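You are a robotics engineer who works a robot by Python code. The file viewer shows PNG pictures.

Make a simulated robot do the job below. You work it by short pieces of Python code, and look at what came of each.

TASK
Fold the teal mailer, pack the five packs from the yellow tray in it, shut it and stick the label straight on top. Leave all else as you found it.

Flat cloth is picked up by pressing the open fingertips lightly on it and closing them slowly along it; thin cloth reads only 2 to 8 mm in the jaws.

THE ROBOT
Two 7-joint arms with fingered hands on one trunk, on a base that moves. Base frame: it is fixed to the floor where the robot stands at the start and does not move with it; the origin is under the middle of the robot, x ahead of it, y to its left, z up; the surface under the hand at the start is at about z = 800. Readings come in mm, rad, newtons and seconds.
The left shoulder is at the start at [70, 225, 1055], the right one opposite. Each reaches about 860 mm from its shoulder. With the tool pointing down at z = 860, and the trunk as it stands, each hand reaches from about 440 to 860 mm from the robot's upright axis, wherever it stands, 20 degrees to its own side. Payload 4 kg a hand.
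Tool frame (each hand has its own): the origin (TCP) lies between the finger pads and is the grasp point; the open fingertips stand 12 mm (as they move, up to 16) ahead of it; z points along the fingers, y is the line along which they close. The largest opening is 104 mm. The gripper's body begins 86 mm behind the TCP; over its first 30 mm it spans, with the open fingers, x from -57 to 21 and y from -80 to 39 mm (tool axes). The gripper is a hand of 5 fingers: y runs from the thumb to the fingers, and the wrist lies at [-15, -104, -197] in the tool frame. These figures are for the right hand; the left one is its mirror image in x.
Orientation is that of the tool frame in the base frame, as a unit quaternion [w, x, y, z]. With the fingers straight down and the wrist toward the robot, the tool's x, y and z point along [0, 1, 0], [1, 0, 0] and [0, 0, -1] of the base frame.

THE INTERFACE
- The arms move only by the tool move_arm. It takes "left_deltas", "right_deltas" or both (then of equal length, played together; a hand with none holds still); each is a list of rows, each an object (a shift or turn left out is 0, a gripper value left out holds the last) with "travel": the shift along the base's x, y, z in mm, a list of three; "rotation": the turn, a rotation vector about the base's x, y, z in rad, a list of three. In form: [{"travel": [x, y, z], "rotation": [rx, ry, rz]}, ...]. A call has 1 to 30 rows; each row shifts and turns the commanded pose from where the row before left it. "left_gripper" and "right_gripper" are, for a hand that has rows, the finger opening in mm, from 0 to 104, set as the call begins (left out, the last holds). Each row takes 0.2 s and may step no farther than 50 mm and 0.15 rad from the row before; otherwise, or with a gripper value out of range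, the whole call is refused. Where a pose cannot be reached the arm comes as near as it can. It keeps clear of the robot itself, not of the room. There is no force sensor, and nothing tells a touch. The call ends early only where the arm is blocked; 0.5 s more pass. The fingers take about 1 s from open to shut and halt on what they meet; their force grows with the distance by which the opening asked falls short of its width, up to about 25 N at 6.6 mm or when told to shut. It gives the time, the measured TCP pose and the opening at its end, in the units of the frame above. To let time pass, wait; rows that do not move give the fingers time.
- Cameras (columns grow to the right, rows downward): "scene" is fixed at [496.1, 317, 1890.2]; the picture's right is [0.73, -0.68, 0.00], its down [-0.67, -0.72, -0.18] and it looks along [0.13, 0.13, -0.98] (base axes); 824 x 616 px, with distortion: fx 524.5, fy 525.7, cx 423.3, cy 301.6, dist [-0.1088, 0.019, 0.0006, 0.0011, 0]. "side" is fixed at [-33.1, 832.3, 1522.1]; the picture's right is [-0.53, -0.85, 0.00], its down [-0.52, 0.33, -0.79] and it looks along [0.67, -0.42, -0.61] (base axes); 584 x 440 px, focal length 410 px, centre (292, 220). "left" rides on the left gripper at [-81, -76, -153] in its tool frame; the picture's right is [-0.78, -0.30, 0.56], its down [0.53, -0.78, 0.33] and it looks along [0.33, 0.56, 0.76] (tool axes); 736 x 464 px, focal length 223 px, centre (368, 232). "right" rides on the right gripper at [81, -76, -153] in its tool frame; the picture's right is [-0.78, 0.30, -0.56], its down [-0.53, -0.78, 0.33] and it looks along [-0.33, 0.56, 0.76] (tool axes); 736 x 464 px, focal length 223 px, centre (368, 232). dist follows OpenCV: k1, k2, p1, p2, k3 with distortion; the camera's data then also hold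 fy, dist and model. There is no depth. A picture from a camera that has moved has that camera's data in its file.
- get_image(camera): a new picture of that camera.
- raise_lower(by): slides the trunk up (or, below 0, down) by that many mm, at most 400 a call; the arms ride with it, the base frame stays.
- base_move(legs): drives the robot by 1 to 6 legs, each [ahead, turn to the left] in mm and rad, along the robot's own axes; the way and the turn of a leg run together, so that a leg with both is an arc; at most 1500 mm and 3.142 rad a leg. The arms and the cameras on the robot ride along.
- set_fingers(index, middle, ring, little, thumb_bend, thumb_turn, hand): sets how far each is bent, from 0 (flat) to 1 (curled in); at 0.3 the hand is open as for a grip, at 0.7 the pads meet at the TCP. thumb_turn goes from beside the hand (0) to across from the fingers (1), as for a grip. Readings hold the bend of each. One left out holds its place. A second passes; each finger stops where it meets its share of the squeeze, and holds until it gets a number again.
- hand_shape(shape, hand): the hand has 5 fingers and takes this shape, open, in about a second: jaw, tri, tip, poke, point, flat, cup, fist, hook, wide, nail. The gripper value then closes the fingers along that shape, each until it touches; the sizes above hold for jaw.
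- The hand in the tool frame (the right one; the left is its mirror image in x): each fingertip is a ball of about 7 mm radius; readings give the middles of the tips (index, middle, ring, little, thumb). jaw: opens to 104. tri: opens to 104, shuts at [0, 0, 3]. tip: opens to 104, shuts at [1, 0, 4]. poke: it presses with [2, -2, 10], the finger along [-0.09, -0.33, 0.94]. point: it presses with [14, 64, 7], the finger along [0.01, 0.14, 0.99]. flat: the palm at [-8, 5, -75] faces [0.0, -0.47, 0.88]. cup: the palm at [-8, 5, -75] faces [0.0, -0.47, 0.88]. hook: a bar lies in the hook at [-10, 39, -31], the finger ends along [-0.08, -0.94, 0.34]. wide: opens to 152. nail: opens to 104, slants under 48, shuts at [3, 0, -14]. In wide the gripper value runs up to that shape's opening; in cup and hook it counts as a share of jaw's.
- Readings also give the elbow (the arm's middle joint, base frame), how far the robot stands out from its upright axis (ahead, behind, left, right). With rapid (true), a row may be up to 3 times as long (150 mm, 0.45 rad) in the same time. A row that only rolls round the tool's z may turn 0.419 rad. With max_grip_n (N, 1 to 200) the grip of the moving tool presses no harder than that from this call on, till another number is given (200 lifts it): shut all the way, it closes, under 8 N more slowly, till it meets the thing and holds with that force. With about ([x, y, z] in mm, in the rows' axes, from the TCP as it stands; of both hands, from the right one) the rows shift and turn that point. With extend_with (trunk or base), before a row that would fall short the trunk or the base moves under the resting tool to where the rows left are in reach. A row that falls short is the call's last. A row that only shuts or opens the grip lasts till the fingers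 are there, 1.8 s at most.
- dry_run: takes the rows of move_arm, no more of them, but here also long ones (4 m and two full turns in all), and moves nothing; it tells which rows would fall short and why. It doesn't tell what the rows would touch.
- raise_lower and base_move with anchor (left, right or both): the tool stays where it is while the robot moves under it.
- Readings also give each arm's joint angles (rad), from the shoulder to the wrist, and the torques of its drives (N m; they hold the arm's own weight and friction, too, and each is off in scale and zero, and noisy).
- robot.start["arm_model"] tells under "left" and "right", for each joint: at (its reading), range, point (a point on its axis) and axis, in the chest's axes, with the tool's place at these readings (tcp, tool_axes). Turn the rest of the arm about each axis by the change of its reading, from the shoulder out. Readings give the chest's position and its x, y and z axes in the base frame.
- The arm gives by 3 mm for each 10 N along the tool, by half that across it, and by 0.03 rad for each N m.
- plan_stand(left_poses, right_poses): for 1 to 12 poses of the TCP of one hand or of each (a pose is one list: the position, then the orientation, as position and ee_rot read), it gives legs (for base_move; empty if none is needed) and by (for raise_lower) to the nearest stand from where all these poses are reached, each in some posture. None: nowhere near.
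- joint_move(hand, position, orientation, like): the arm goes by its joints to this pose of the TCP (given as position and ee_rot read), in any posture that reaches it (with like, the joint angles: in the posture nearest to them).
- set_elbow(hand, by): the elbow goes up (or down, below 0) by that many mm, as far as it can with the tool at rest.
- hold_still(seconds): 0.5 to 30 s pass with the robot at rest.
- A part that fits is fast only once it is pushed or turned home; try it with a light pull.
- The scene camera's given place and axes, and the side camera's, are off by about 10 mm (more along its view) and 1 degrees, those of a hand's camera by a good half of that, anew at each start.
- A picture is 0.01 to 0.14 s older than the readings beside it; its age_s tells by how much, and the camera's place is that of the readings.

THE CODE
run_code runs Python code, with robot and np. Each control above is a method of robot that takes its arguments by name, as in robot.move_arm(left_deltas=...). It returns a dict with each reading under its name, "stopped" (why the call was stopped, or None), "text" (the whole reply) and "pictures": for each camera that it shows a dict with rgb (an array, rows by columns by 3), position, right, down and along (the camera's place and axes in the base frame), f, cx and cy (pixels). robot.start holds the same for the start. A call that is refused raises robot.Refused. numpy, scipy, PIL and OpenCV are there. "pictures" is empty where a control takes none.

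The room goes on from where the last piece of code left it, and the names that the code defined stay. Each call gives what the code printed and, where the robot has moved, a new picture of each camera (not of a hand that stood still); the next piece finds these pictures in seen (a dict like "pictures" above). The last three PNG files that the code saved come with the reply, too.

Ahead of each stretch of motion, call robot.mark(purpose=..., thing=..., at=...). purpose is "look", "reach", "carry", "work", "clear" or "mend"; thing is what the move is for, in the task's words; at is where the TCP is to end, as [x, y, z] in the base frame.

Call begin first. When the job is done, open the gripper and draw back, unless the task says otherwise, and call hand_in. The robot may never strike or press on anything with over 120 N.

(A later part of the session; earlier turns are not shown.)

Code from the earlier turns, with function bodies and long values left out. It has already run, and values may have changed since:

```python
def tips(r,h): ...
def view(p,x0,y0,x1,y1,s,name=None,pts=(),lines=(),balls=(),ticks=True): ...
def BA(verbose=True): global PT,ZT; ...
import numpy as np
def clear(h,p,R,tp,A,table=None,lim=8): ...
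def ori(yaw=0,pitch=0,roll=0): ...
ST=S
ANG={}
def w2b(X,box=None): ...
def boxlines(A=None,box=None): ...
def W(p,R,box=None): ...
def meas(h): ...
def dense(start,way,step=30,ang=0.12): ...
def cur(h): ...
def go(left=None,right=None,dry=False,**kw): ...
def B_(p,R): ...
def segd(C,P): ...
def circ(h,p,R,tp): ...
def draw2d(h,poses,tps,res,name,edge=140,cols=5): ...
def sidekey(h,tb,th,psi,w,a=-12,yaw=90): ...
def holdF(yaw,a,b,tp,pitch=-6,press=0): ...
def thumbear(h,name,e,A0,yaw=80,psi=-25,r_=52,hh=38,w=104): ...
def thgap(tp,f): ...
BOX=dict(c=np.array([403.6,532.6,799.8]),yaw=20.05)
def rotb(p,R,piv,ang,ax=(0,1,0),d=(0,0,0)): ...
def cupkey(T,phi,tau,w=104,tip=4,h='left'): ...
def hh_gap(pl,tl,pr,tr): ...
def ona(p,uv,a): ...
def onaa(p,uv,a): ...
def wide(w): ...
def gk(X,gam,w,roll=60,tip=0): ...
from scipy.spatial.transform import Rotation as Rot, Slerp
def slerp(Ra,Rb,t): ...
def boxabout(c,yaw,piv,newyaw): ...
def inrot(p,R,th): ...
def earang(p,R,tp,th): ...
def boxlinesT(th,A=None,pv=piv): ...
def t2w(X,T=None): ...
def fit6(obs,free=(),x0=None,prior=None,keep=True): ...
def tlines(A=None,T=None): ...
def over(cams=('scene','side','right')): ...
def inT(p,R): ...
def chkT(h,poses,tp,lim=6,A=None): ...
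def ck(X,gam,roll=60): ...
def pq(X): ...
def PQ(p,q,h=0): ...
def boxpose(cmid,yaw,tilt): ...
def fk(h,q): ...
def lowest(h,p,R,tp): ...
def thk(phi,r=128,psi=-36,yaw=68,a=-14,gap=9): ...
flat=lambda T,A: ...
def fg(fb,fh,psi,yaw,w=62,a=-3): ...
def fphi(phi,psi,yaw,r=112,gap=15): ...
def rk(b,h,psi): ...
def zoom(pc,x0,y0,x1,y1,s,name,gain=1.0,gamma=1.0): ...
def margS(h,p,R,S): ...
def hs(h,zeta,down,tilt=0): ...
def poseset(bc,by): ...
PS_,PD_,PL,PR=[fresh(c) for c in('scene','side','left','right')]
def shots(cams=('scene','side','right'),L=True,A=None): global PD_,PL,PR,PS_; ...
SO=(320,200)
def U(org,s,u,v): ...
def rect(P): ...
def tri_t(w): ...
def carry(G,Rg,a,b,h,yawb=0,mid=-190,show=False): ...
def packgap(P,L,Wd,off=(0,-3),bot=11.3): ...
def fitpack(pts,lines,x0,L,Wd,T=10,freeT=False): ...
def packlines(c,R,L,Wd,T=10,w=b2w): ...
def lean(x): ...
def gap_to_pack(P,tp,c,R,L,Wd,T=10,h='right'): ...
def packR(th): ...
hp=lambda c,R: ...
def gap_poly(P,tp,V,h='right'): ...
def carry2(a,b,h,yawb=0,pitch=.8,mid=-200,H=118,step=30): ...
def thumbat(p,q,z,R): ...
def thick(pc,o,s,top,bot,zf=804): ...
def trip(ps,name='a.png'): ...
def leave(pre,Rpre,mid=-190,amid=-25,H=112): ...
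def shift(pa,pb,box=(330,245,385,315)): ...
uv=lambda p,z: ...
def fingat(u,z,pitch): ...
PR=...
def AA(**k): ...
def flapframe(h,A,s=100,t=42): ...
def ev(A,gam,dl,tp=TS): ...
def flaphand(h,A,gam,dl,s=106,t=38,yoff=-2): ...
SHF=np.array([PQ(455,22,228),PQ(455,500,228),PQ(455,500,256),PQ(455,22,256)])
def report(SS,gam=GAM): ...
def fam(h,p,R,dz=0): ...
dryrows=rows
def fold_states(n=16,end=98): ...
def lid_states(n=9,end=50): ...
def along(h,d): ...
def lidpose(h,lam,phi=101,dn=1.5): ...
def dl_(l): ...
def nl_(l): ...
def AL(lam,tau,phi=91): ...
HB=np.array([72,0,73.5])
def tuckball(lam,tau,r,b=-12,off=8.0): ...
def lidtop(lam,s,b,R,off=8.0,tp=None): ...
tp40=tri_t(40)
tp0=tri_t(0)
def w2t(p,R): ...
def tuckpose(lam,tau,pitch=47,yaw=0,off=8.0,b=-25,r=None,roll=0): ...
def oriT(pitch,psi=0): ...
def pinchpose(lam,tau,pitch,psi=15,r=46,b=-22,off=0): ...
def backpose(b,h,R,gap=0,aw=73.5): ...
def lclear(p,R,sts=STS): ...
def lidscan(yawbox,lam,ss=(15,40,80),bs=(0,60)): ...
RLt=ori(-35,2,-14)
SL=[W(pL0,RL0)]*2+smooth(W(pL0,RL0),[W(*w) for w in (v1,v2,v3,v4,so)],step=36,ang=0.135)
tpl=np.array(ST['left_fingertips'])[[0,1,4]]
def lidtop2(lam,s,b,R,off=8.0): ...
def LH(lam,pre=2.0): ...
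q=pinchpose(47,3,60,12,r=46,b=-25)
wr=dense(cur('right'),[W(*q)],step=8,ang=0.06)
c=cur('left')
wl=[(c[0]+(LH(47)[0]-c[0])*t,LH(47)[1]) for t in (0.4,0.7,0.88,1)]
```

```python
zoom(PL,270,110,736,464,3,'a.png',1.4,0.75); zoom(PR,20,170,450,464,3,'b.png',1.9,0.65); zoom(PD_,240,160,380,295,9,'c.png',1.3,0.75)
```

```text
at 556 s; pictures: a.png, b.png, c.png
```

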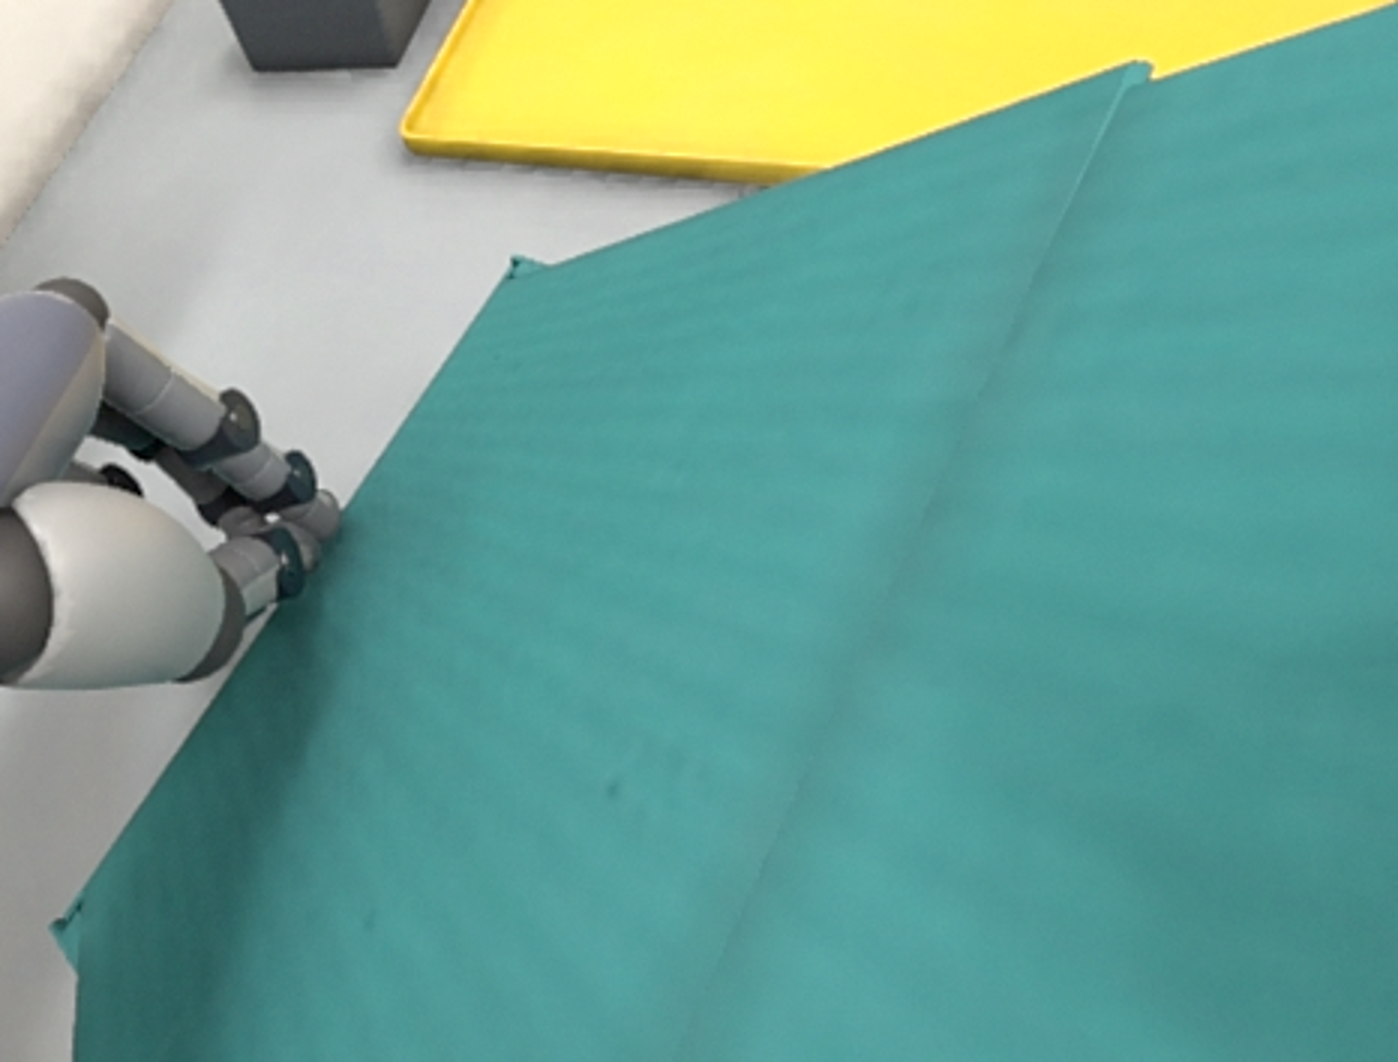

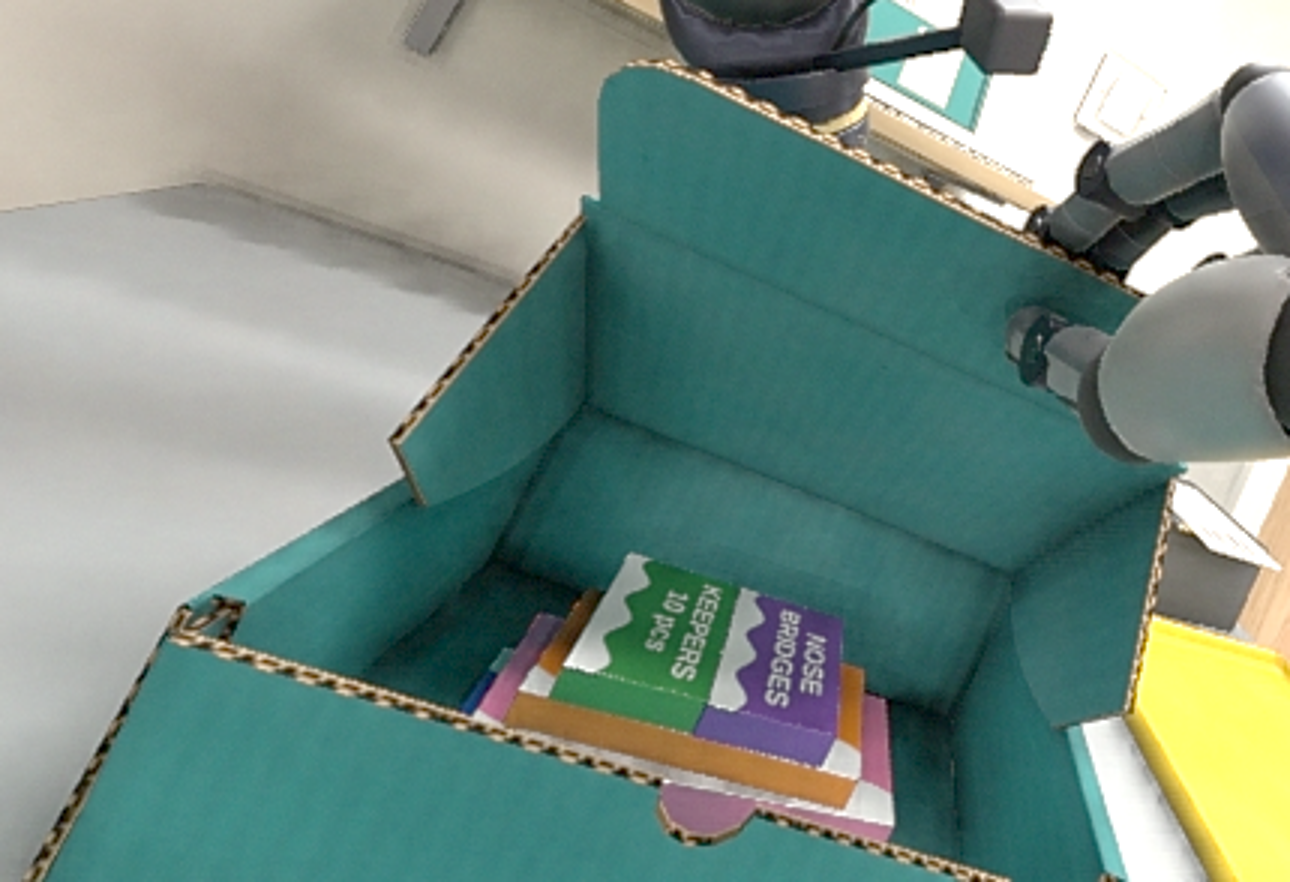

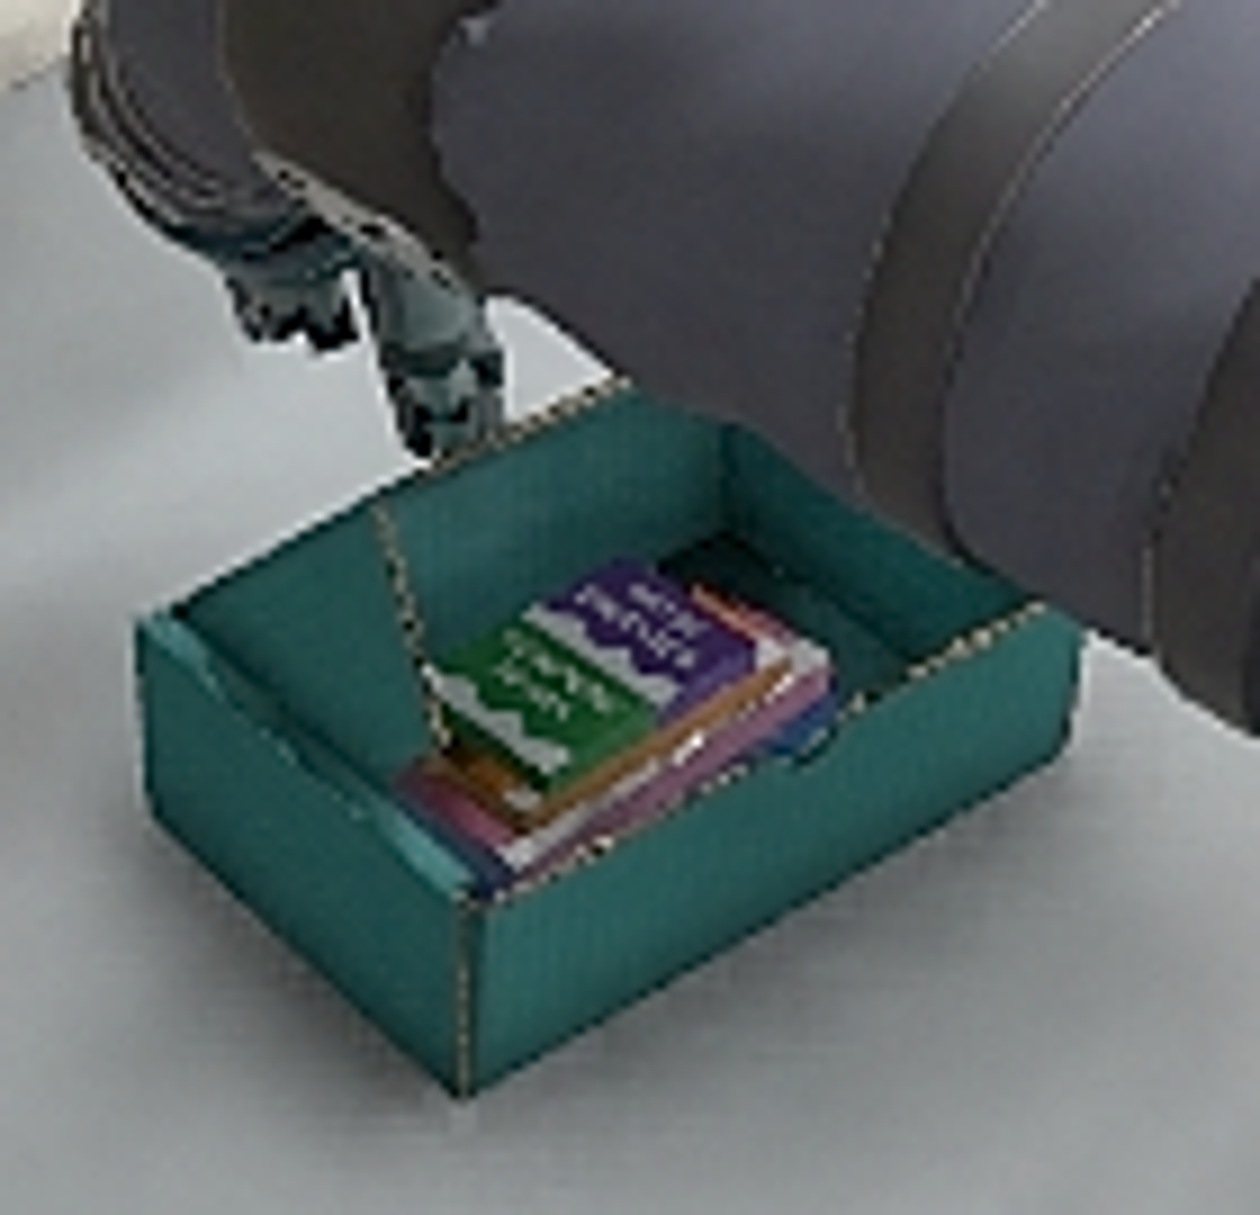

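```python
flatp=lambda T,A:[3*(T['c'][2]-ZT),300*T['R'][2,0],300*T['R'][2,1],0.5*(A['B']-90)]
obs=[(PS_,SO,5,[('B',144.5,-110,1000,713),('F',-144.5,-110,745,1007),('F',-144.5,110,305,622)]),
(PL,(270,110),3,[('B',144.5,-110,513,258),('B',144.5,110,56,922),('lid',284.5,-102,1145,66)]),
(PR,(20,170),3,[('F',-144.5,110,172,632),('lid',284.5,102,586,202),('lid',284.5,-102,1182,468),('tuck',351,78,682,70),('lid',144.5,102,587,405),('lid',144.5,-102,1010,572)]),
(PD_,(240,160),9,[('B',144.5,110,138,620),('B',72,110,150,812),('F',-72,110,462,1098),('F',-144.5,110,470,905),('F',-72,-110,1068,752),('lid',284.5,102,372,492)])]
x=fit6(obs,free=('lid','tuck','B','F'),x0=[634,372,800,6,0,0],prior=flatp); print(x.round(1))
BOX.update(c=np.array([x[0],x[1],ZT]),yaw=x[3])
lam,tau=ANG['lid']+ANG['B']-90,ANG['tuck']
for t in tips(ST,'left')[[0,1,4]]:
    v=w2b(t)-HB; print('L',round(v@dl_(lam),1),round(v@nl_(lam),1),round(v[1],1))
for t in tips(ST,'right')[[0,1,4]]:
    v=w2b(t)-HB-140*dl_(lam); print('R',round(v@dl_(lam+tau),1),round(v@nl_(lam+tau),1),round(v[1],1))
```

```text
pose [ 6.325e+02  3.713e+02  8.008e+02  6.100e+00 -1.000e-01 -4.000e-01] {'lid': 43.7, 'tuck': 3.0, 'B': 90.6, 'F': 87.0} res [1.4 0.5 1.5 3.6 4.1 2.4 0.4 2.6 2.7 1.1 1.5 2.3 2.2 2.  1.3 1.4 1.1 1.9]
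[ 6.325e+02  3.713e+02  8.008e+02  6.100e+00 -1.000e-01 -4.000e-01
  4.370e+01  3.000e+00  9.060e+01  8.700e+01]
L 13.6 10.8 -5.8
L 5.2 14.4 10.5
L 14.1 11.0 5.5
R 46.1 5.3 -16.2
R 42.5 4.9 -33.0
R 43.5 -7.5 -24.5
at 556 s; pictures: none, as the robot has not moved
```

```python
pc,Rc_=B_(*cur('right')); q0=pinchpose(44.3,3,60,12.5,r=44,b=-24.5); d0=pc-q0[0]; print(d0.round(1),np.degrees(Rot.from_matrix(Rc_@q0[1].T).as_rotvec()).round(1))
PATH=[(44,7,65,1),(43.5,12,70,2),(43.2,18,75,3),(43.2,25,79,3),(43.4,32,81,3),(43.8,39,82,3),(44.2,46,82,3),(44.6,52,82,3)]
way=[]
for l,t,p,ex in PATH:
    q=pinchpose(l,t,p,12,r=44,b=-24.5); way.append(W(q[0]+d0+[ex,0,0],q[1]))
print([round(hh_gap(cur('left'),tp0,w,tp0)) for w in way],fam('right',*way[-1]),robot.dry_run(right_deltas=dryrows('right',way))['text'][:30])
robot.mark(purpose='work',thing='tuck flap of the mailer lid',at=[float(v) for v in way[-1][0]])
go(right=way)
shots(('scene','side','right'),L=True,A=AL(44.6,52))
```

```text
[-0.5 -0.1 -5. ] [-0.2 -0.   0.1]
[40, 43, 47, 52, 58, 64, 69, 72] 0.77/-301 every row is in reach
right fi
right off target [-3.8 -2.1  1.5] turn [ 0.006 -0.005 -0.   ] w 3.8
at 558 s; pictures: scene, right, side, a.png, b.png, c.png
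```

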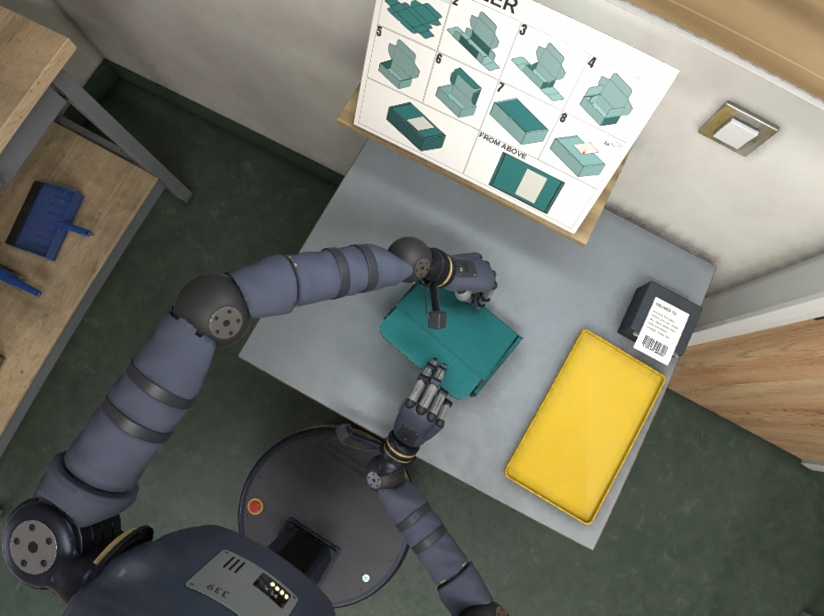

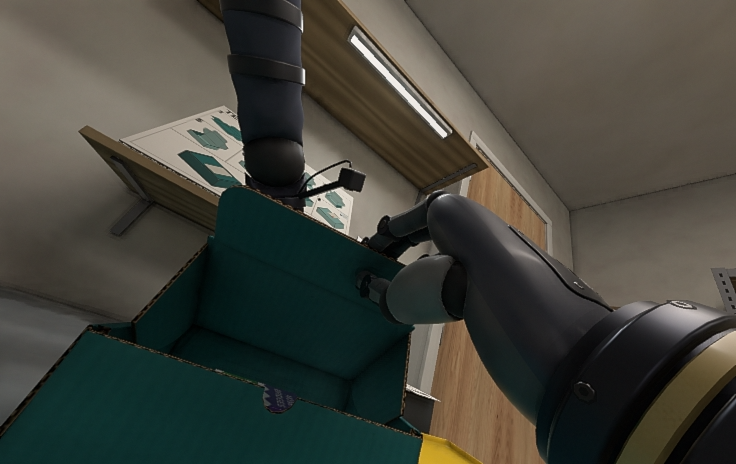

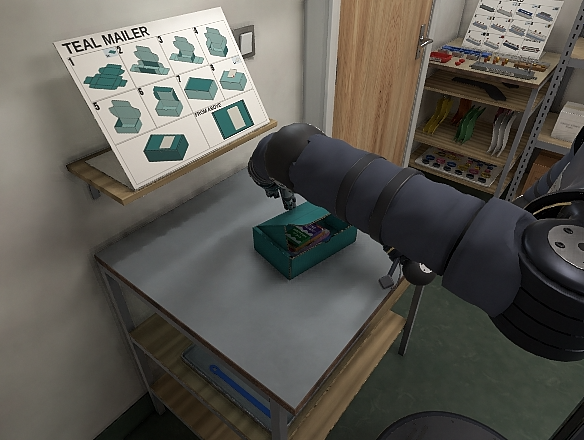

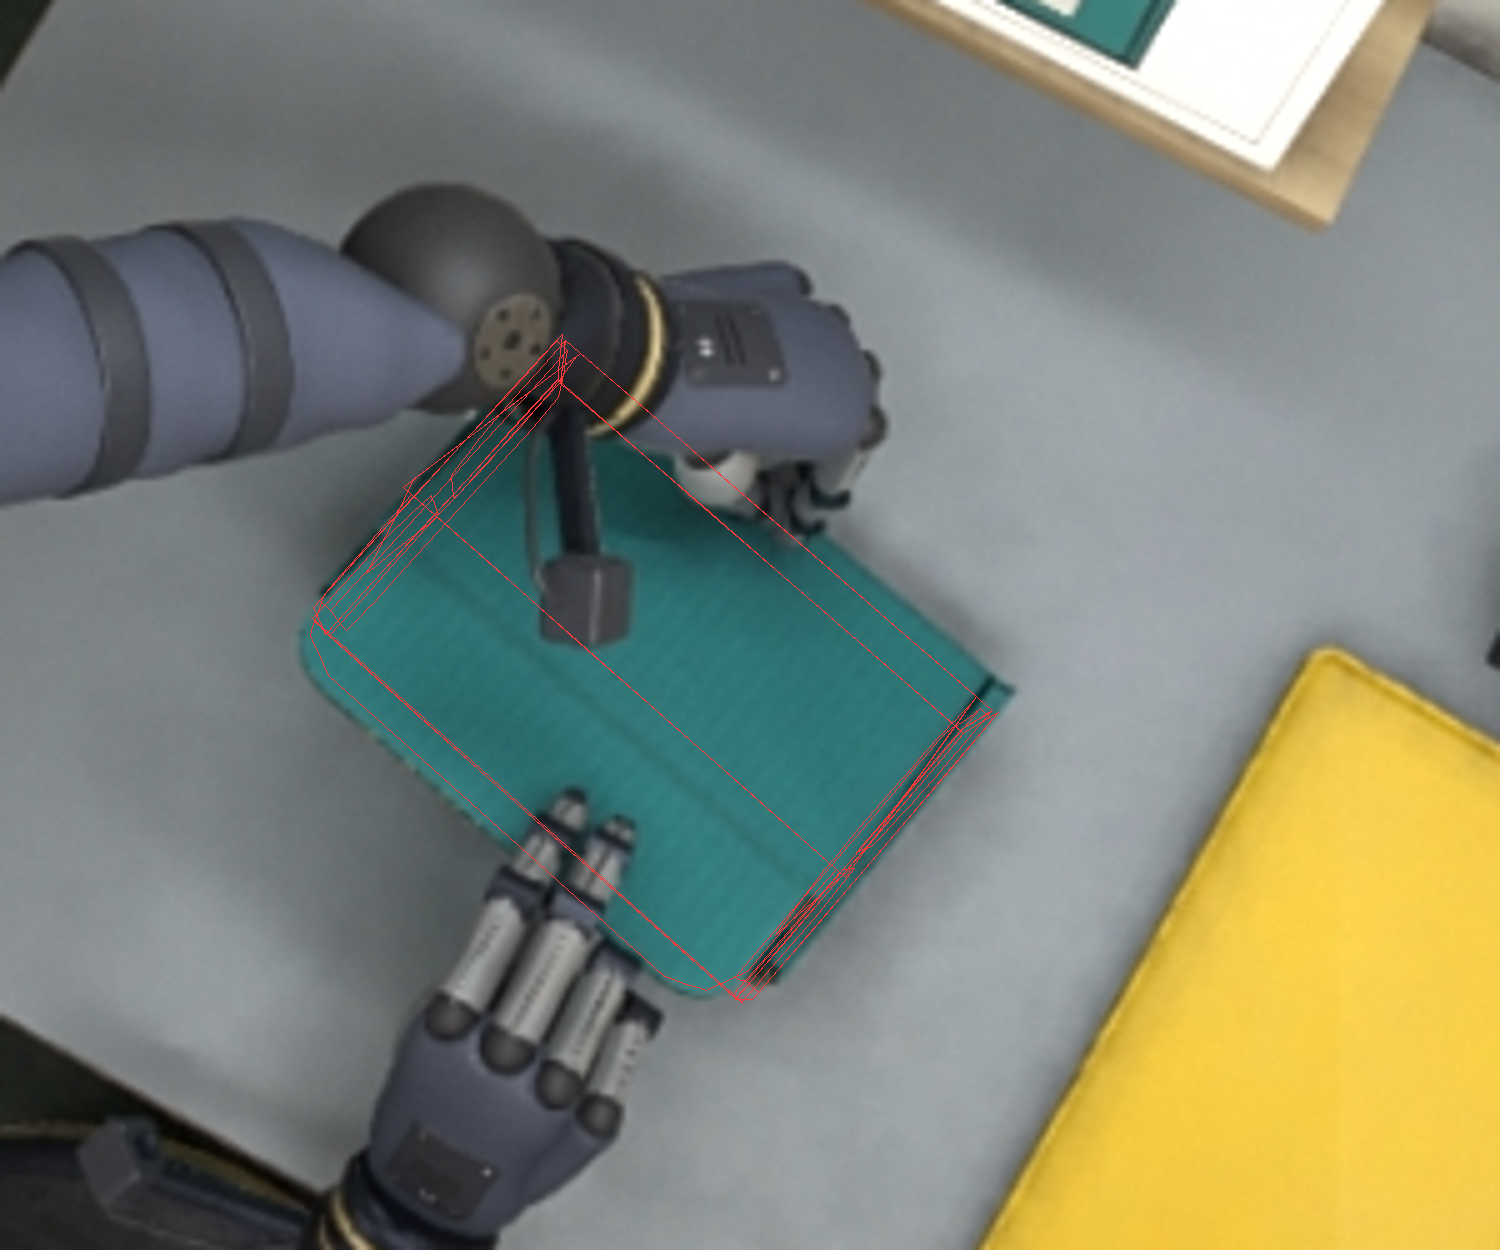

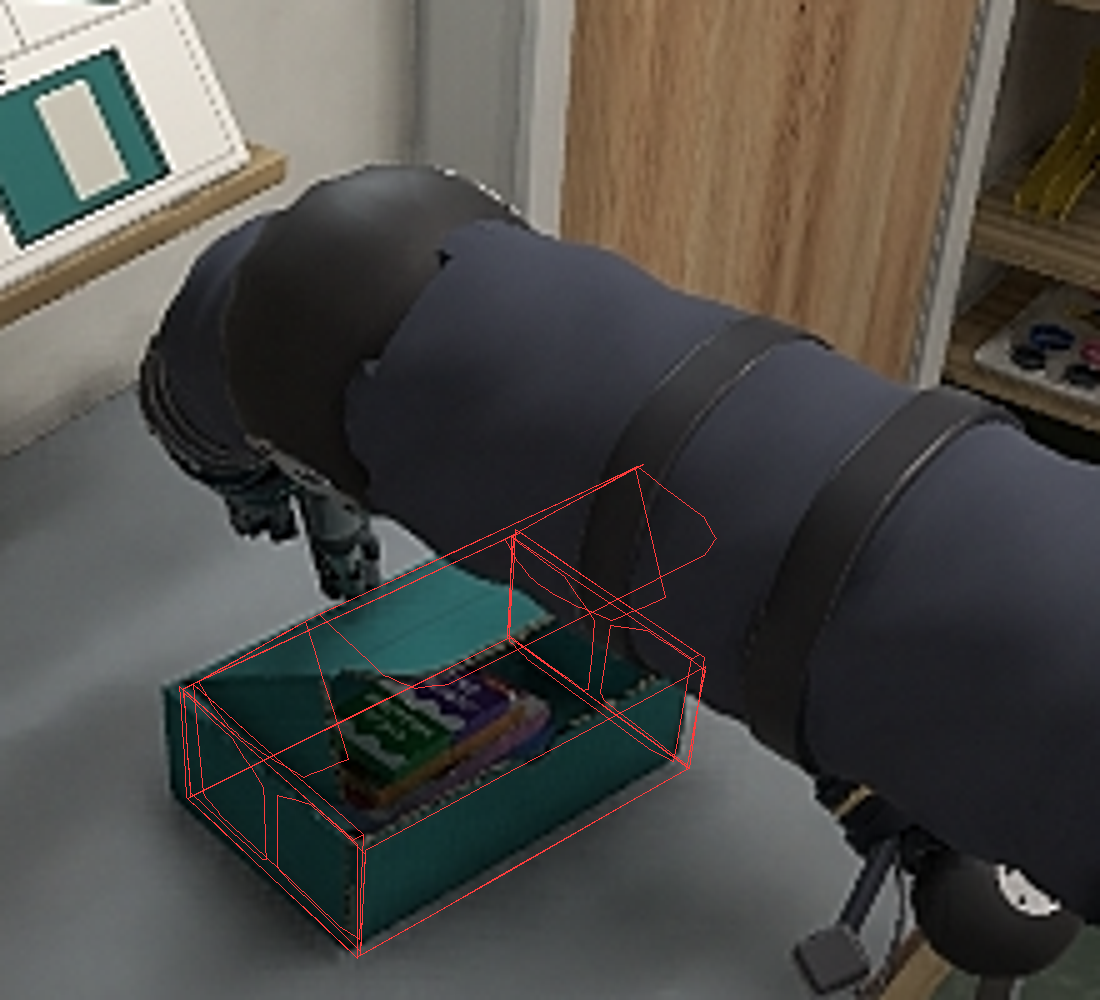

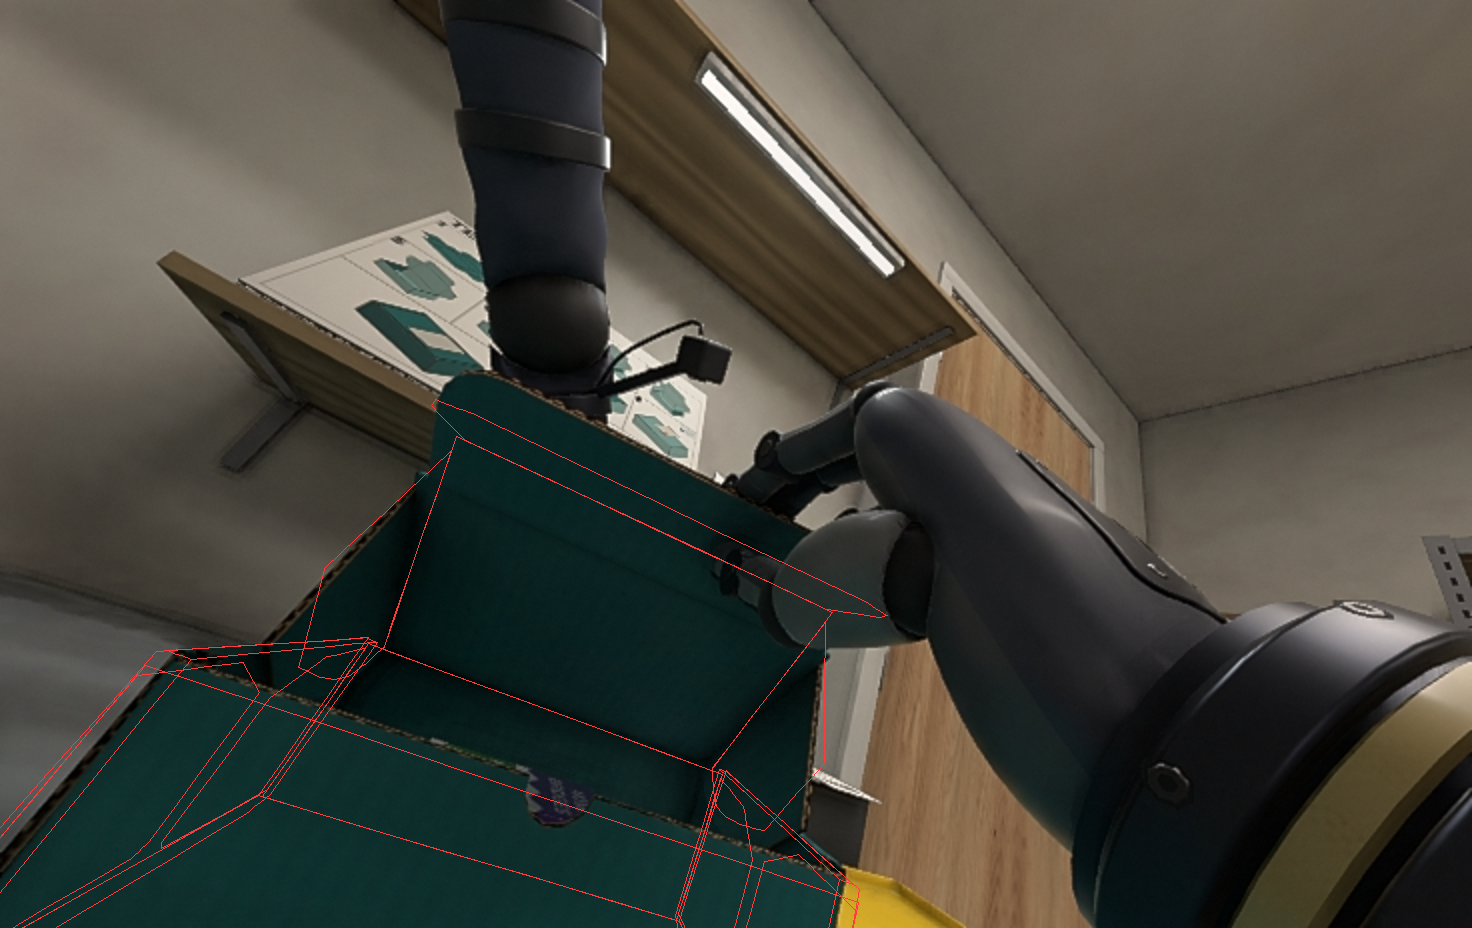

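```python
zoom(PL,270,110,736,464,3,'a.png',1.4,0.75); zoom(PR,20,170,450,464,3,'b.png',2.2,0.6); zoom(PD_,240,160,380,295,9,'c.png',1.3,0.75)
```

```text
at 558 s; pictures: a.png, b.png, c.png
```

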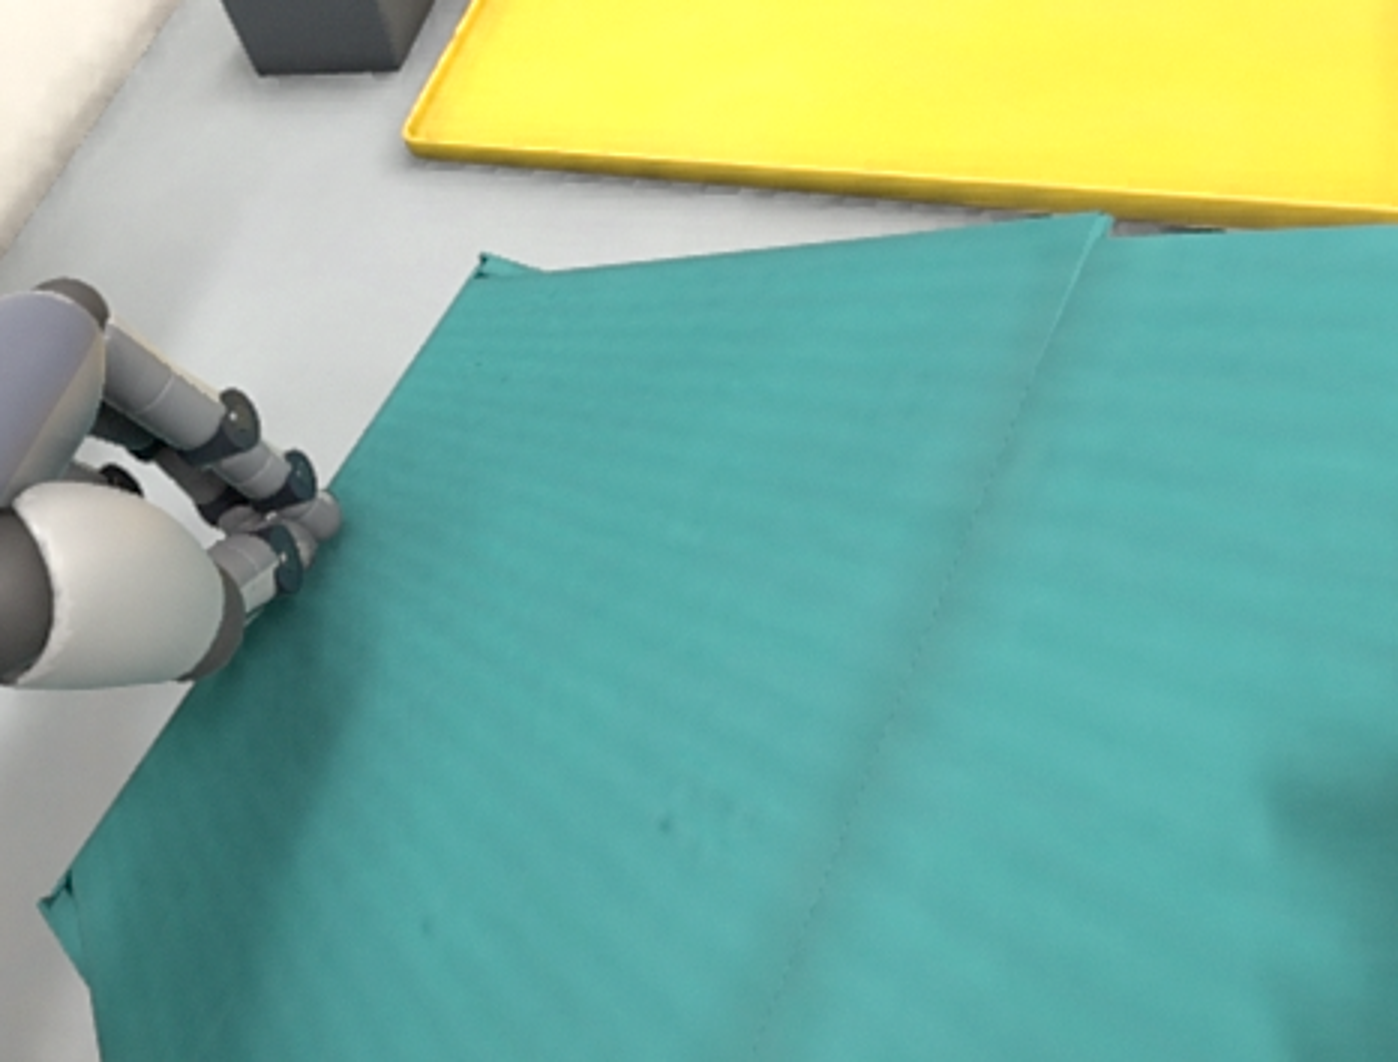

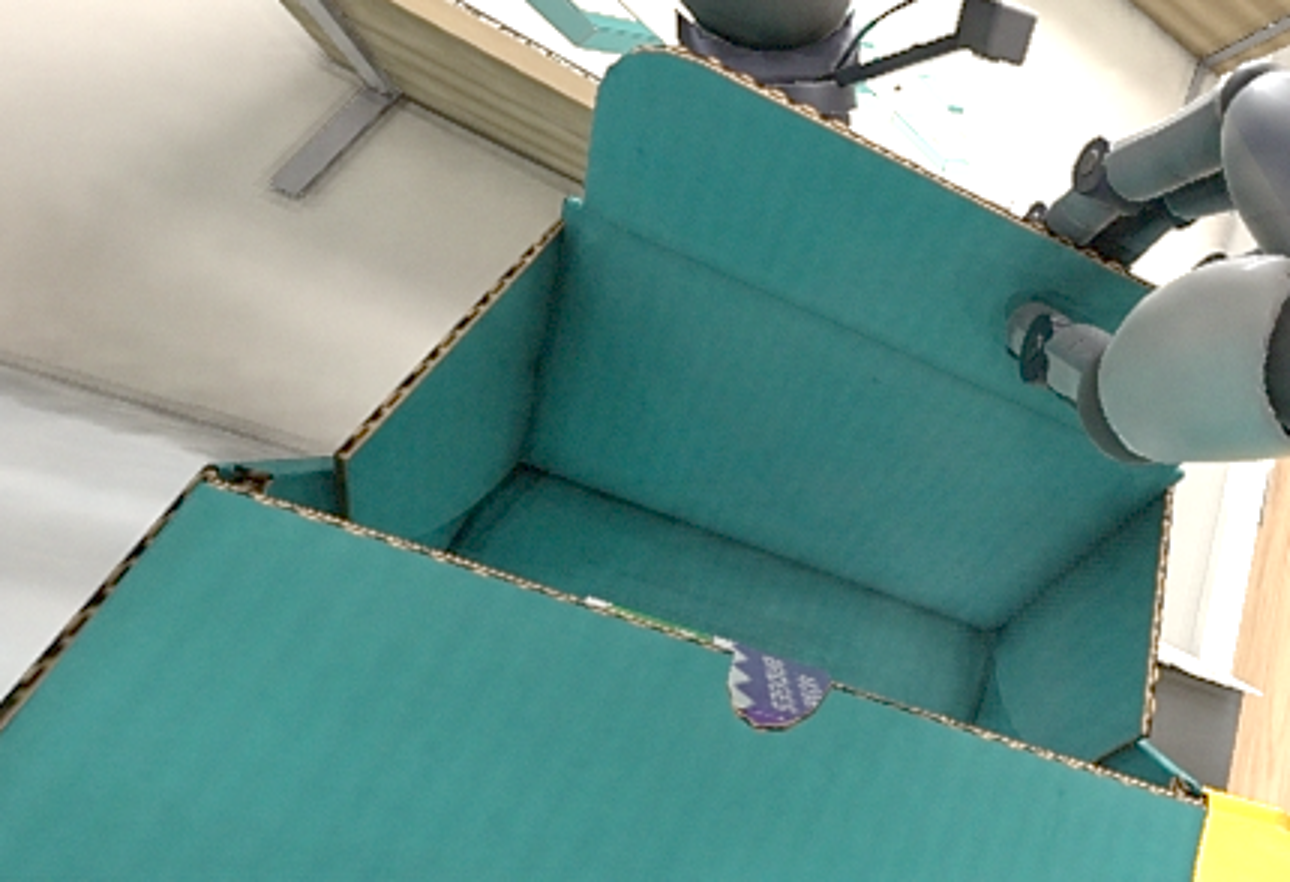

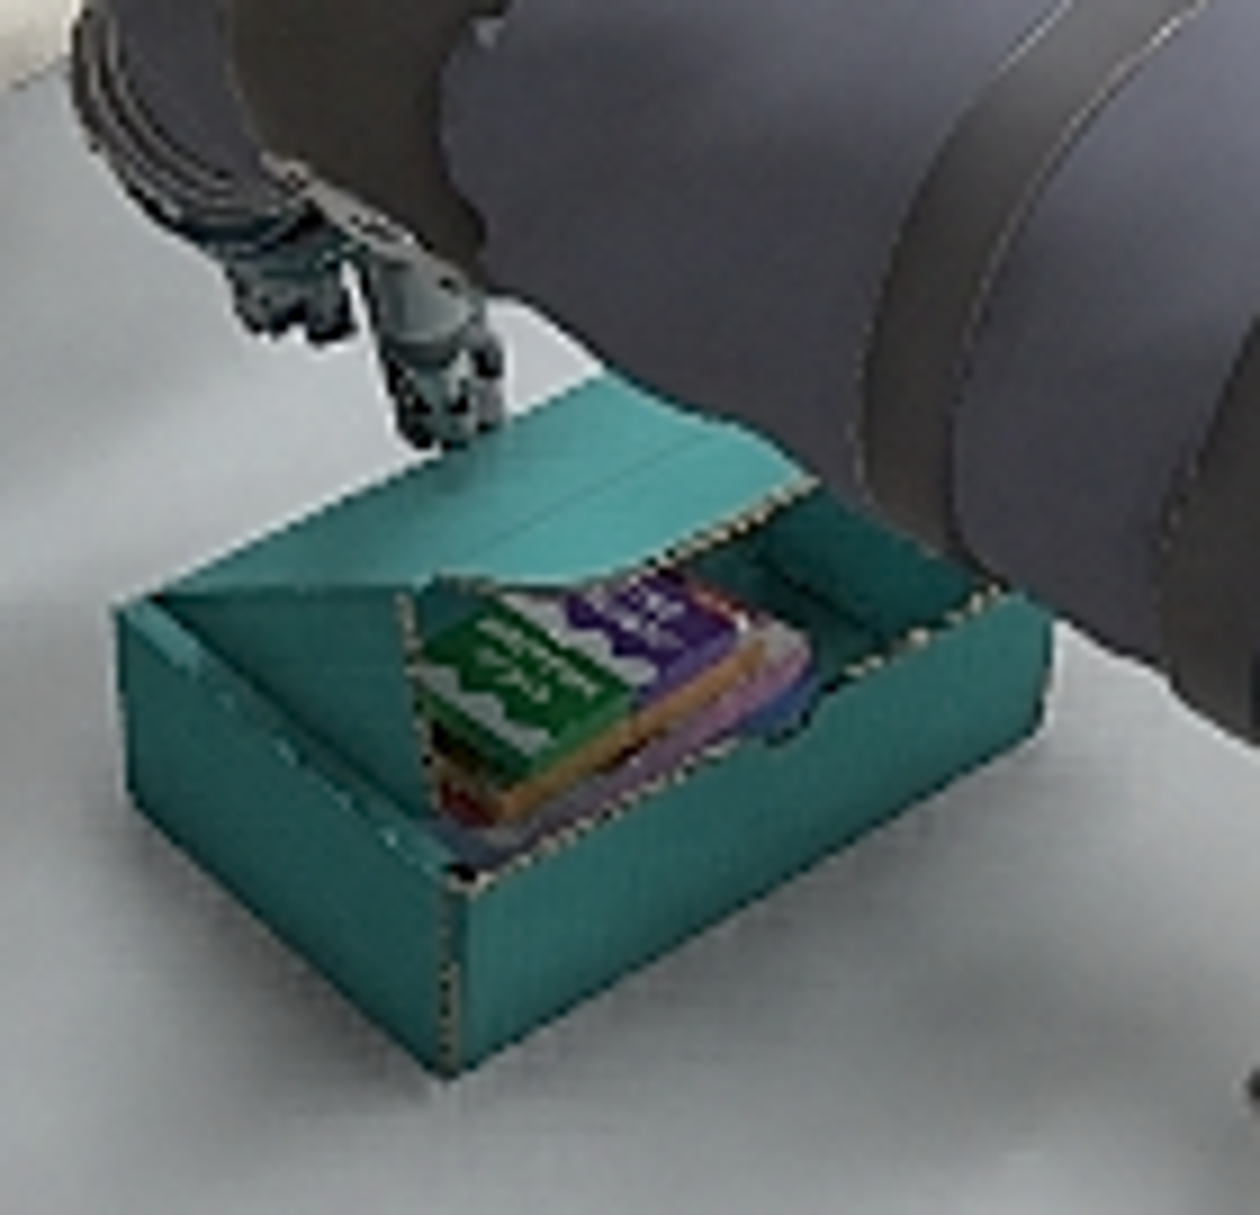

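```python
ANG.update(lid=56,tuck=12,B=90)
obs=[(PS_,SO,5,[('B',144.5,-110,1016,690),('F',-144.5,-110,770,984)]),
(PL,(270,110),3,[('B',144.5,-110,482,254),('B',144.5,110,42,902),('lid',284.5,-102,1105,216)]),
(PR,(20,170),3,[('F',-144.5,110,206,470),('F',-144.5,-110,1205,800),('lid',284.5,102,568,202),('lid',284.5,-102,1180,474),('tuck',351,78,688,54),('lid',144.5,102,522,466),('lid',144.5,-102,996,630)]),
(PD_,(240,160),9,[('B',144.5,110,112,608),('B',72,110,130,798),('F',-72,110,446,1080),('F',-144.5,110,452,888),('F',-72,-110,1042,730),('lid',284.5,102,412,586),('tuck',351,78,590,578)])]
x=fit6(obs,free=('lid','tuck','B','F'),x0=[640,372,800,6,0,0],prior=flatp); print(x.round(1))
BOX.update(c=np.array([x[0],x[1],ZT]),yaw=x[3])
lam,tau=ANG['lid']+ANG['B']-90,ANG['tuck']
def where(lam,tau):
    for t in tips(ST,'left')[[0,1,4]]:
        v=w2b(t)-HB; print('L',w2b(t).round(1),round(v@dl_(lam),1),round(v@nl_(lam),1))
    for t in tips(ST,'right')[[0,1,4]]:
        v=w2b(t)-HB-140*dl_(lam); print('R',w2b(t).round(1),round(v@dl_(lam+tau),1),round(v@nl_(lam+tau),1))
where(lam,tau)
tpL=np.array(ST['left_fingertips'])*[-1,1,1]; print(tpL.round(1))
for yw,pt,ro in [(-35,2,-14),(-35,0,-22),(-25,0,-22),(-45,5,-15),(-35,-5,-14)]:
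    R=ori(yw,pt,ro); X=tpl@R.T
    for h in (68,62):
        p=np.array([81,-8,h])-X[0]; 
        print(yw,pt,ro,h,(p+X).round(0).tolist(),fam('left',*W(p,R)),clear('left',p,R,tpL,AL(40,15),None,22)[:7],round(hh_gap(W(p,R),tpL,W(*pinchpose(40,18,80,12,r=44,b=-24)),tp0)))
```

```text
pose [ 6.413e+02  3.732e+02  8.012e+02  6.800e+00 -2.000e-01  1.000e-01] {'lid': 56.2, 'tuck': 7.1, 'B': 90.8, 'F': 88.4} res [1.8 1.3 3.3 5.3 2.4 2.5 2.7 3.1 2.6 2.3 2.5 1.6 2.6 1.9 1.1 1.1 1.1 0.5
 6.6]
[ 6.413e+02  3.732e+02  8.012e+02  6.800e+00 -2.000e-01  1.000e-01
  5.620e+01  7.100e+00  9.080e+01  8.840e+01]
L [61.6 -8.1 92.5] 19.1 10.2
L [70.2  8.1 89. ] 10.0 12.0
L [62.1  2.2 93.5] 19.2 11.4
R [-81.4 -16.7 175. ] 43.4 6.9
R [-77.5 -35.2 173.3] 39.2 7.1
R [-83.6 -26.4 161.4] 39.4 -6.2
[[  7.5   3.9   4.3]
 [-11.    1.6   3.2]
 [-25.6  -4.3 -65.3]
 [-36.8  -5.2 -71.2]
 [ -0.7  -1.5   1. ]]
-35 2 -14 68 [[81.0, -8.0, 68.0], [90.0, 8.0, 65.0], [81.0, 3.0, 68.0]] 0.37/ -57 [(0.3, 'th', 'B'), (0.3, 'th', 'lid'), (1.0, 'f0', 'B'), (2.5, 'f0', 'lid'), (9.5, 'f1', 'B'), (11.7, 'f1', 'lid')] 31
-35 2 -14 62 [[81.0, -8.0, 62.0], [90.0, 8.0, 59.0], [81.0, 3.0, 62.0]] 0.35/ -62 [(-0.8, 'th', 'B'), (-0.8, 'th', 'lid'), (1.0, 'f0', 'B'), (4.3, 'f0', 'lid'), (9.5, 'f1', 'B'), (15.1, 'f1', 'lid'), (20.6, 'f3', 'B')] 29
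-35 0 -22 68 [[81.0, -8.0, 68.0], [89.0, 8.0, 62.0], [81.0, 3.0, 67.0]] 0.01/ -71 [(1.0, 'f0', 'B'), (1.0, 'th', 'B'), (1.0, 'th', 'lid'), (2.5, 'f0', 'lid'), (9.2, 'f1', 'B'), (12.6, 'f1', 'lid')] 56
-35 0 -22 62 [[81.0, -8.0, 62.0], [89.0, 8.0, 56.0], [81.0, 3.0, 61.0]] -1.00/   0 [(0.4, 'th', 'B'), (0.4, 'th', 'lid'), (1.0, 'f0', 'B'), (5.0, 'f0', 'lid'), (9.2, 'f1', 'B'), (16.5, 'f1', 'lid'), (20.5, 'f3', 'B')] 54
-25 0 -22 68 [[81.0, -8.0, 68.0], [86.0, 9.0, 62.0], [79.0, 3.0, 67.0]] 0.39/ -70 [(-1.3, 'th', 'B'), (-1.3, 'th', 'lid'), (1.0, 'f0', 'B'), (2.5, 'f0', 'lid'), (6.3, 'f1', 'B'), (10.3, 'f1', 'lid'), (15.7, 'f3', 'B')] 46
-25 0 -22 62 [[81.0, -8.0, 62.0], [86.0, 9.0, 56.0], [79.0, 3.0, 61.0]] 0.36/ -74 [(-2.4, 'th', 'B'), (-2.4, 'th', 'lid'), (1.0, 'f0', 'B'), (4.9, 'f0', 'lid'), (6.3, 'f1', 'B'), (12.3, 'f3', 'B'), (12.3, 'f3', 'lid')] 44
-45 5 -15 68 [[81.0, -8.0, 68.0], [92.0, 6.0, 64.0], [83.0, 3.0, 67.0]] 0.13/ -75 [(1.0, 'f0', 'B'), (2.1, 'th', 'B'), (2.1, 'th', 'lid'), (2.5, 'f0', 'lid'), (12.1, 'f1', 'B'), (14.2, 'f1', 'lid')] 43
-45 5 -15 62 [[81.0, -8.0, 62.0], [92.0, 6.0, 58.0], [83.0, 3.0, 61.0]] 0.09/ -81 [(1.0, 'f0', 'B'), (1.0, 'th', 'B'), (1.0, 'th', 'lid'), (4.2, 'f0', 'lid'), (12.1, 'f1', 'B'), (17.3, 'f1', 'lid'), (19.6, 'cam', 'tuck')] 42
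-35 -5 -14 68 [[81.0, -8.0, 68.0], [90.0, 8.0, 65.0], [81.0, 3.0, 69.0]] 0.05/ -64 [(1.0, 'f0', 'B'), (1.7, 'th', 'B'), (1.7, 'th', 'lid'), (2.5, 'f0', 'lid'), (9.7, 'f1', 'B'), (11.7, 'f1', 'lid')] 46
-35 -5 -14 62 [[81.0, -8.0, 62.0], [90.0, 8.0, 59.0], [81.0, 3.0, 63.0]] 0.01/ -65 [(1.0, 'f0', 'B'), (1.2, 'th', 'B'), (1.5, 'th', 'lid'), (4.9, 'f0', 'lid'), (9.7, 'f1', 'B'), (15.0, 'f1', 'lid')] 43
at 558 s; pictures: none, as the robot has not moved
```

```python
X=tpl@RLt.T
def LB_(a,h,b=-14): return W(np.array([a,b,h])-X[0],RLt)
wl=[LB_(74,97,-10),LB_(84,90,-12),LB_(86,78),LB_(83,68),LB_(81,66),LB_(80.5,66),LB_(80.5,66),LB_(80.5,66)]
pc,Rc_=B_(*cur('right')); pm=B_(*meas('right'))[0]
def pinchpose2(lam,tau,pitch,psi=12,r=40.5,b=-26):
    R=oriT(pitch,psi); return tuckball(lam,tau,r,b,0)-R@np.array([0,3.5,3]),R
q0=pinchpose2(57,7,82); print((pc-q0[0]).round(1),(pm-q0[0]).round(1))
d0=pc-q0[0]
wr=[cur('right')]+[W(pinchpose2(l,t,82)[0]+d0*k+[1.5,0,0]*np.array(1-k),oriT(82,12)) for l,t,k in [(55.5,8,0.9),(52,10,0.7),(48.5,13,0.5),(45,16,0.3),(42,19,0.1),(40.5,21,0),(40,22,0)]]
print([round(hh_gap(a,tpL,b,tp0)) for a,b in zip(wl,wr)],fam('left',*wl[-1]),fam('right',*wr[-1]),gap_poly(wl,tpL,SHF,'left'))
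print(clear('left',*B_(*wl[-1]),tpL,AL(39,15),None,25))
print(robot.dry_run(left_deltas=dryrows('left',wl),right_deltas=dryrows('right',wr))['text'][:30])
robot.mark(purpose='mend',thing='tuck flap of the mailer lid',at=[float(v) for v in wr[-1][0]])
go(left=wl,right=wr,max_grip_n=22)
shots(('scene','side','right'),L=True,A=AL(40,22)); where(40,22)
```

```text
[ 5.1  1.4 -0.8] [ 1.  -0.3  0.7]
[84, 83, 67, 50, 40, 33, 30, 29] 0.36/ -59 0.69/-277 (82.9, 'palm')
[(-0.5, 'th', 'B'), (-0.5, 'th', 'lid'), (0.5, 'f0', 'B'), (2.5, 'f0', 'lid'), (9.0, 'f1', 'B'), (12.3, 'f1', 'lid'), (22.6, 'f3', 'B'), (22.6, 'f3', 'lid'), (22.8, 'cam', 'tuck'), (24.5, 'f2', 'B'), (24.5, 'f2', 'lid')]
every row is in reach
left fin
left off target [0.4 0.8 2. ] turn [-0.    -0.002 -0.004] w 0.0
right off target [-2.9 -0.4 -0.8] turn [ 0.     0.002 -0.002] w 3.4
L [79.4 -9.5 67.6] -9.3 1.9
L [83.7  6.9 69. ] -10.9 6.0
L [87.9 -4.6 71.7] -11.6 11.0
R [-54.9 -18.6 206.3] 44.6 5.2
R [-51.8 -34.9 204.1] 40.8 4.8
R [-58.  -26.2 192.2] 40.7 -8.7
at 560 s; pictures: scene, right, left, side, a.png, b.png, c.png
```

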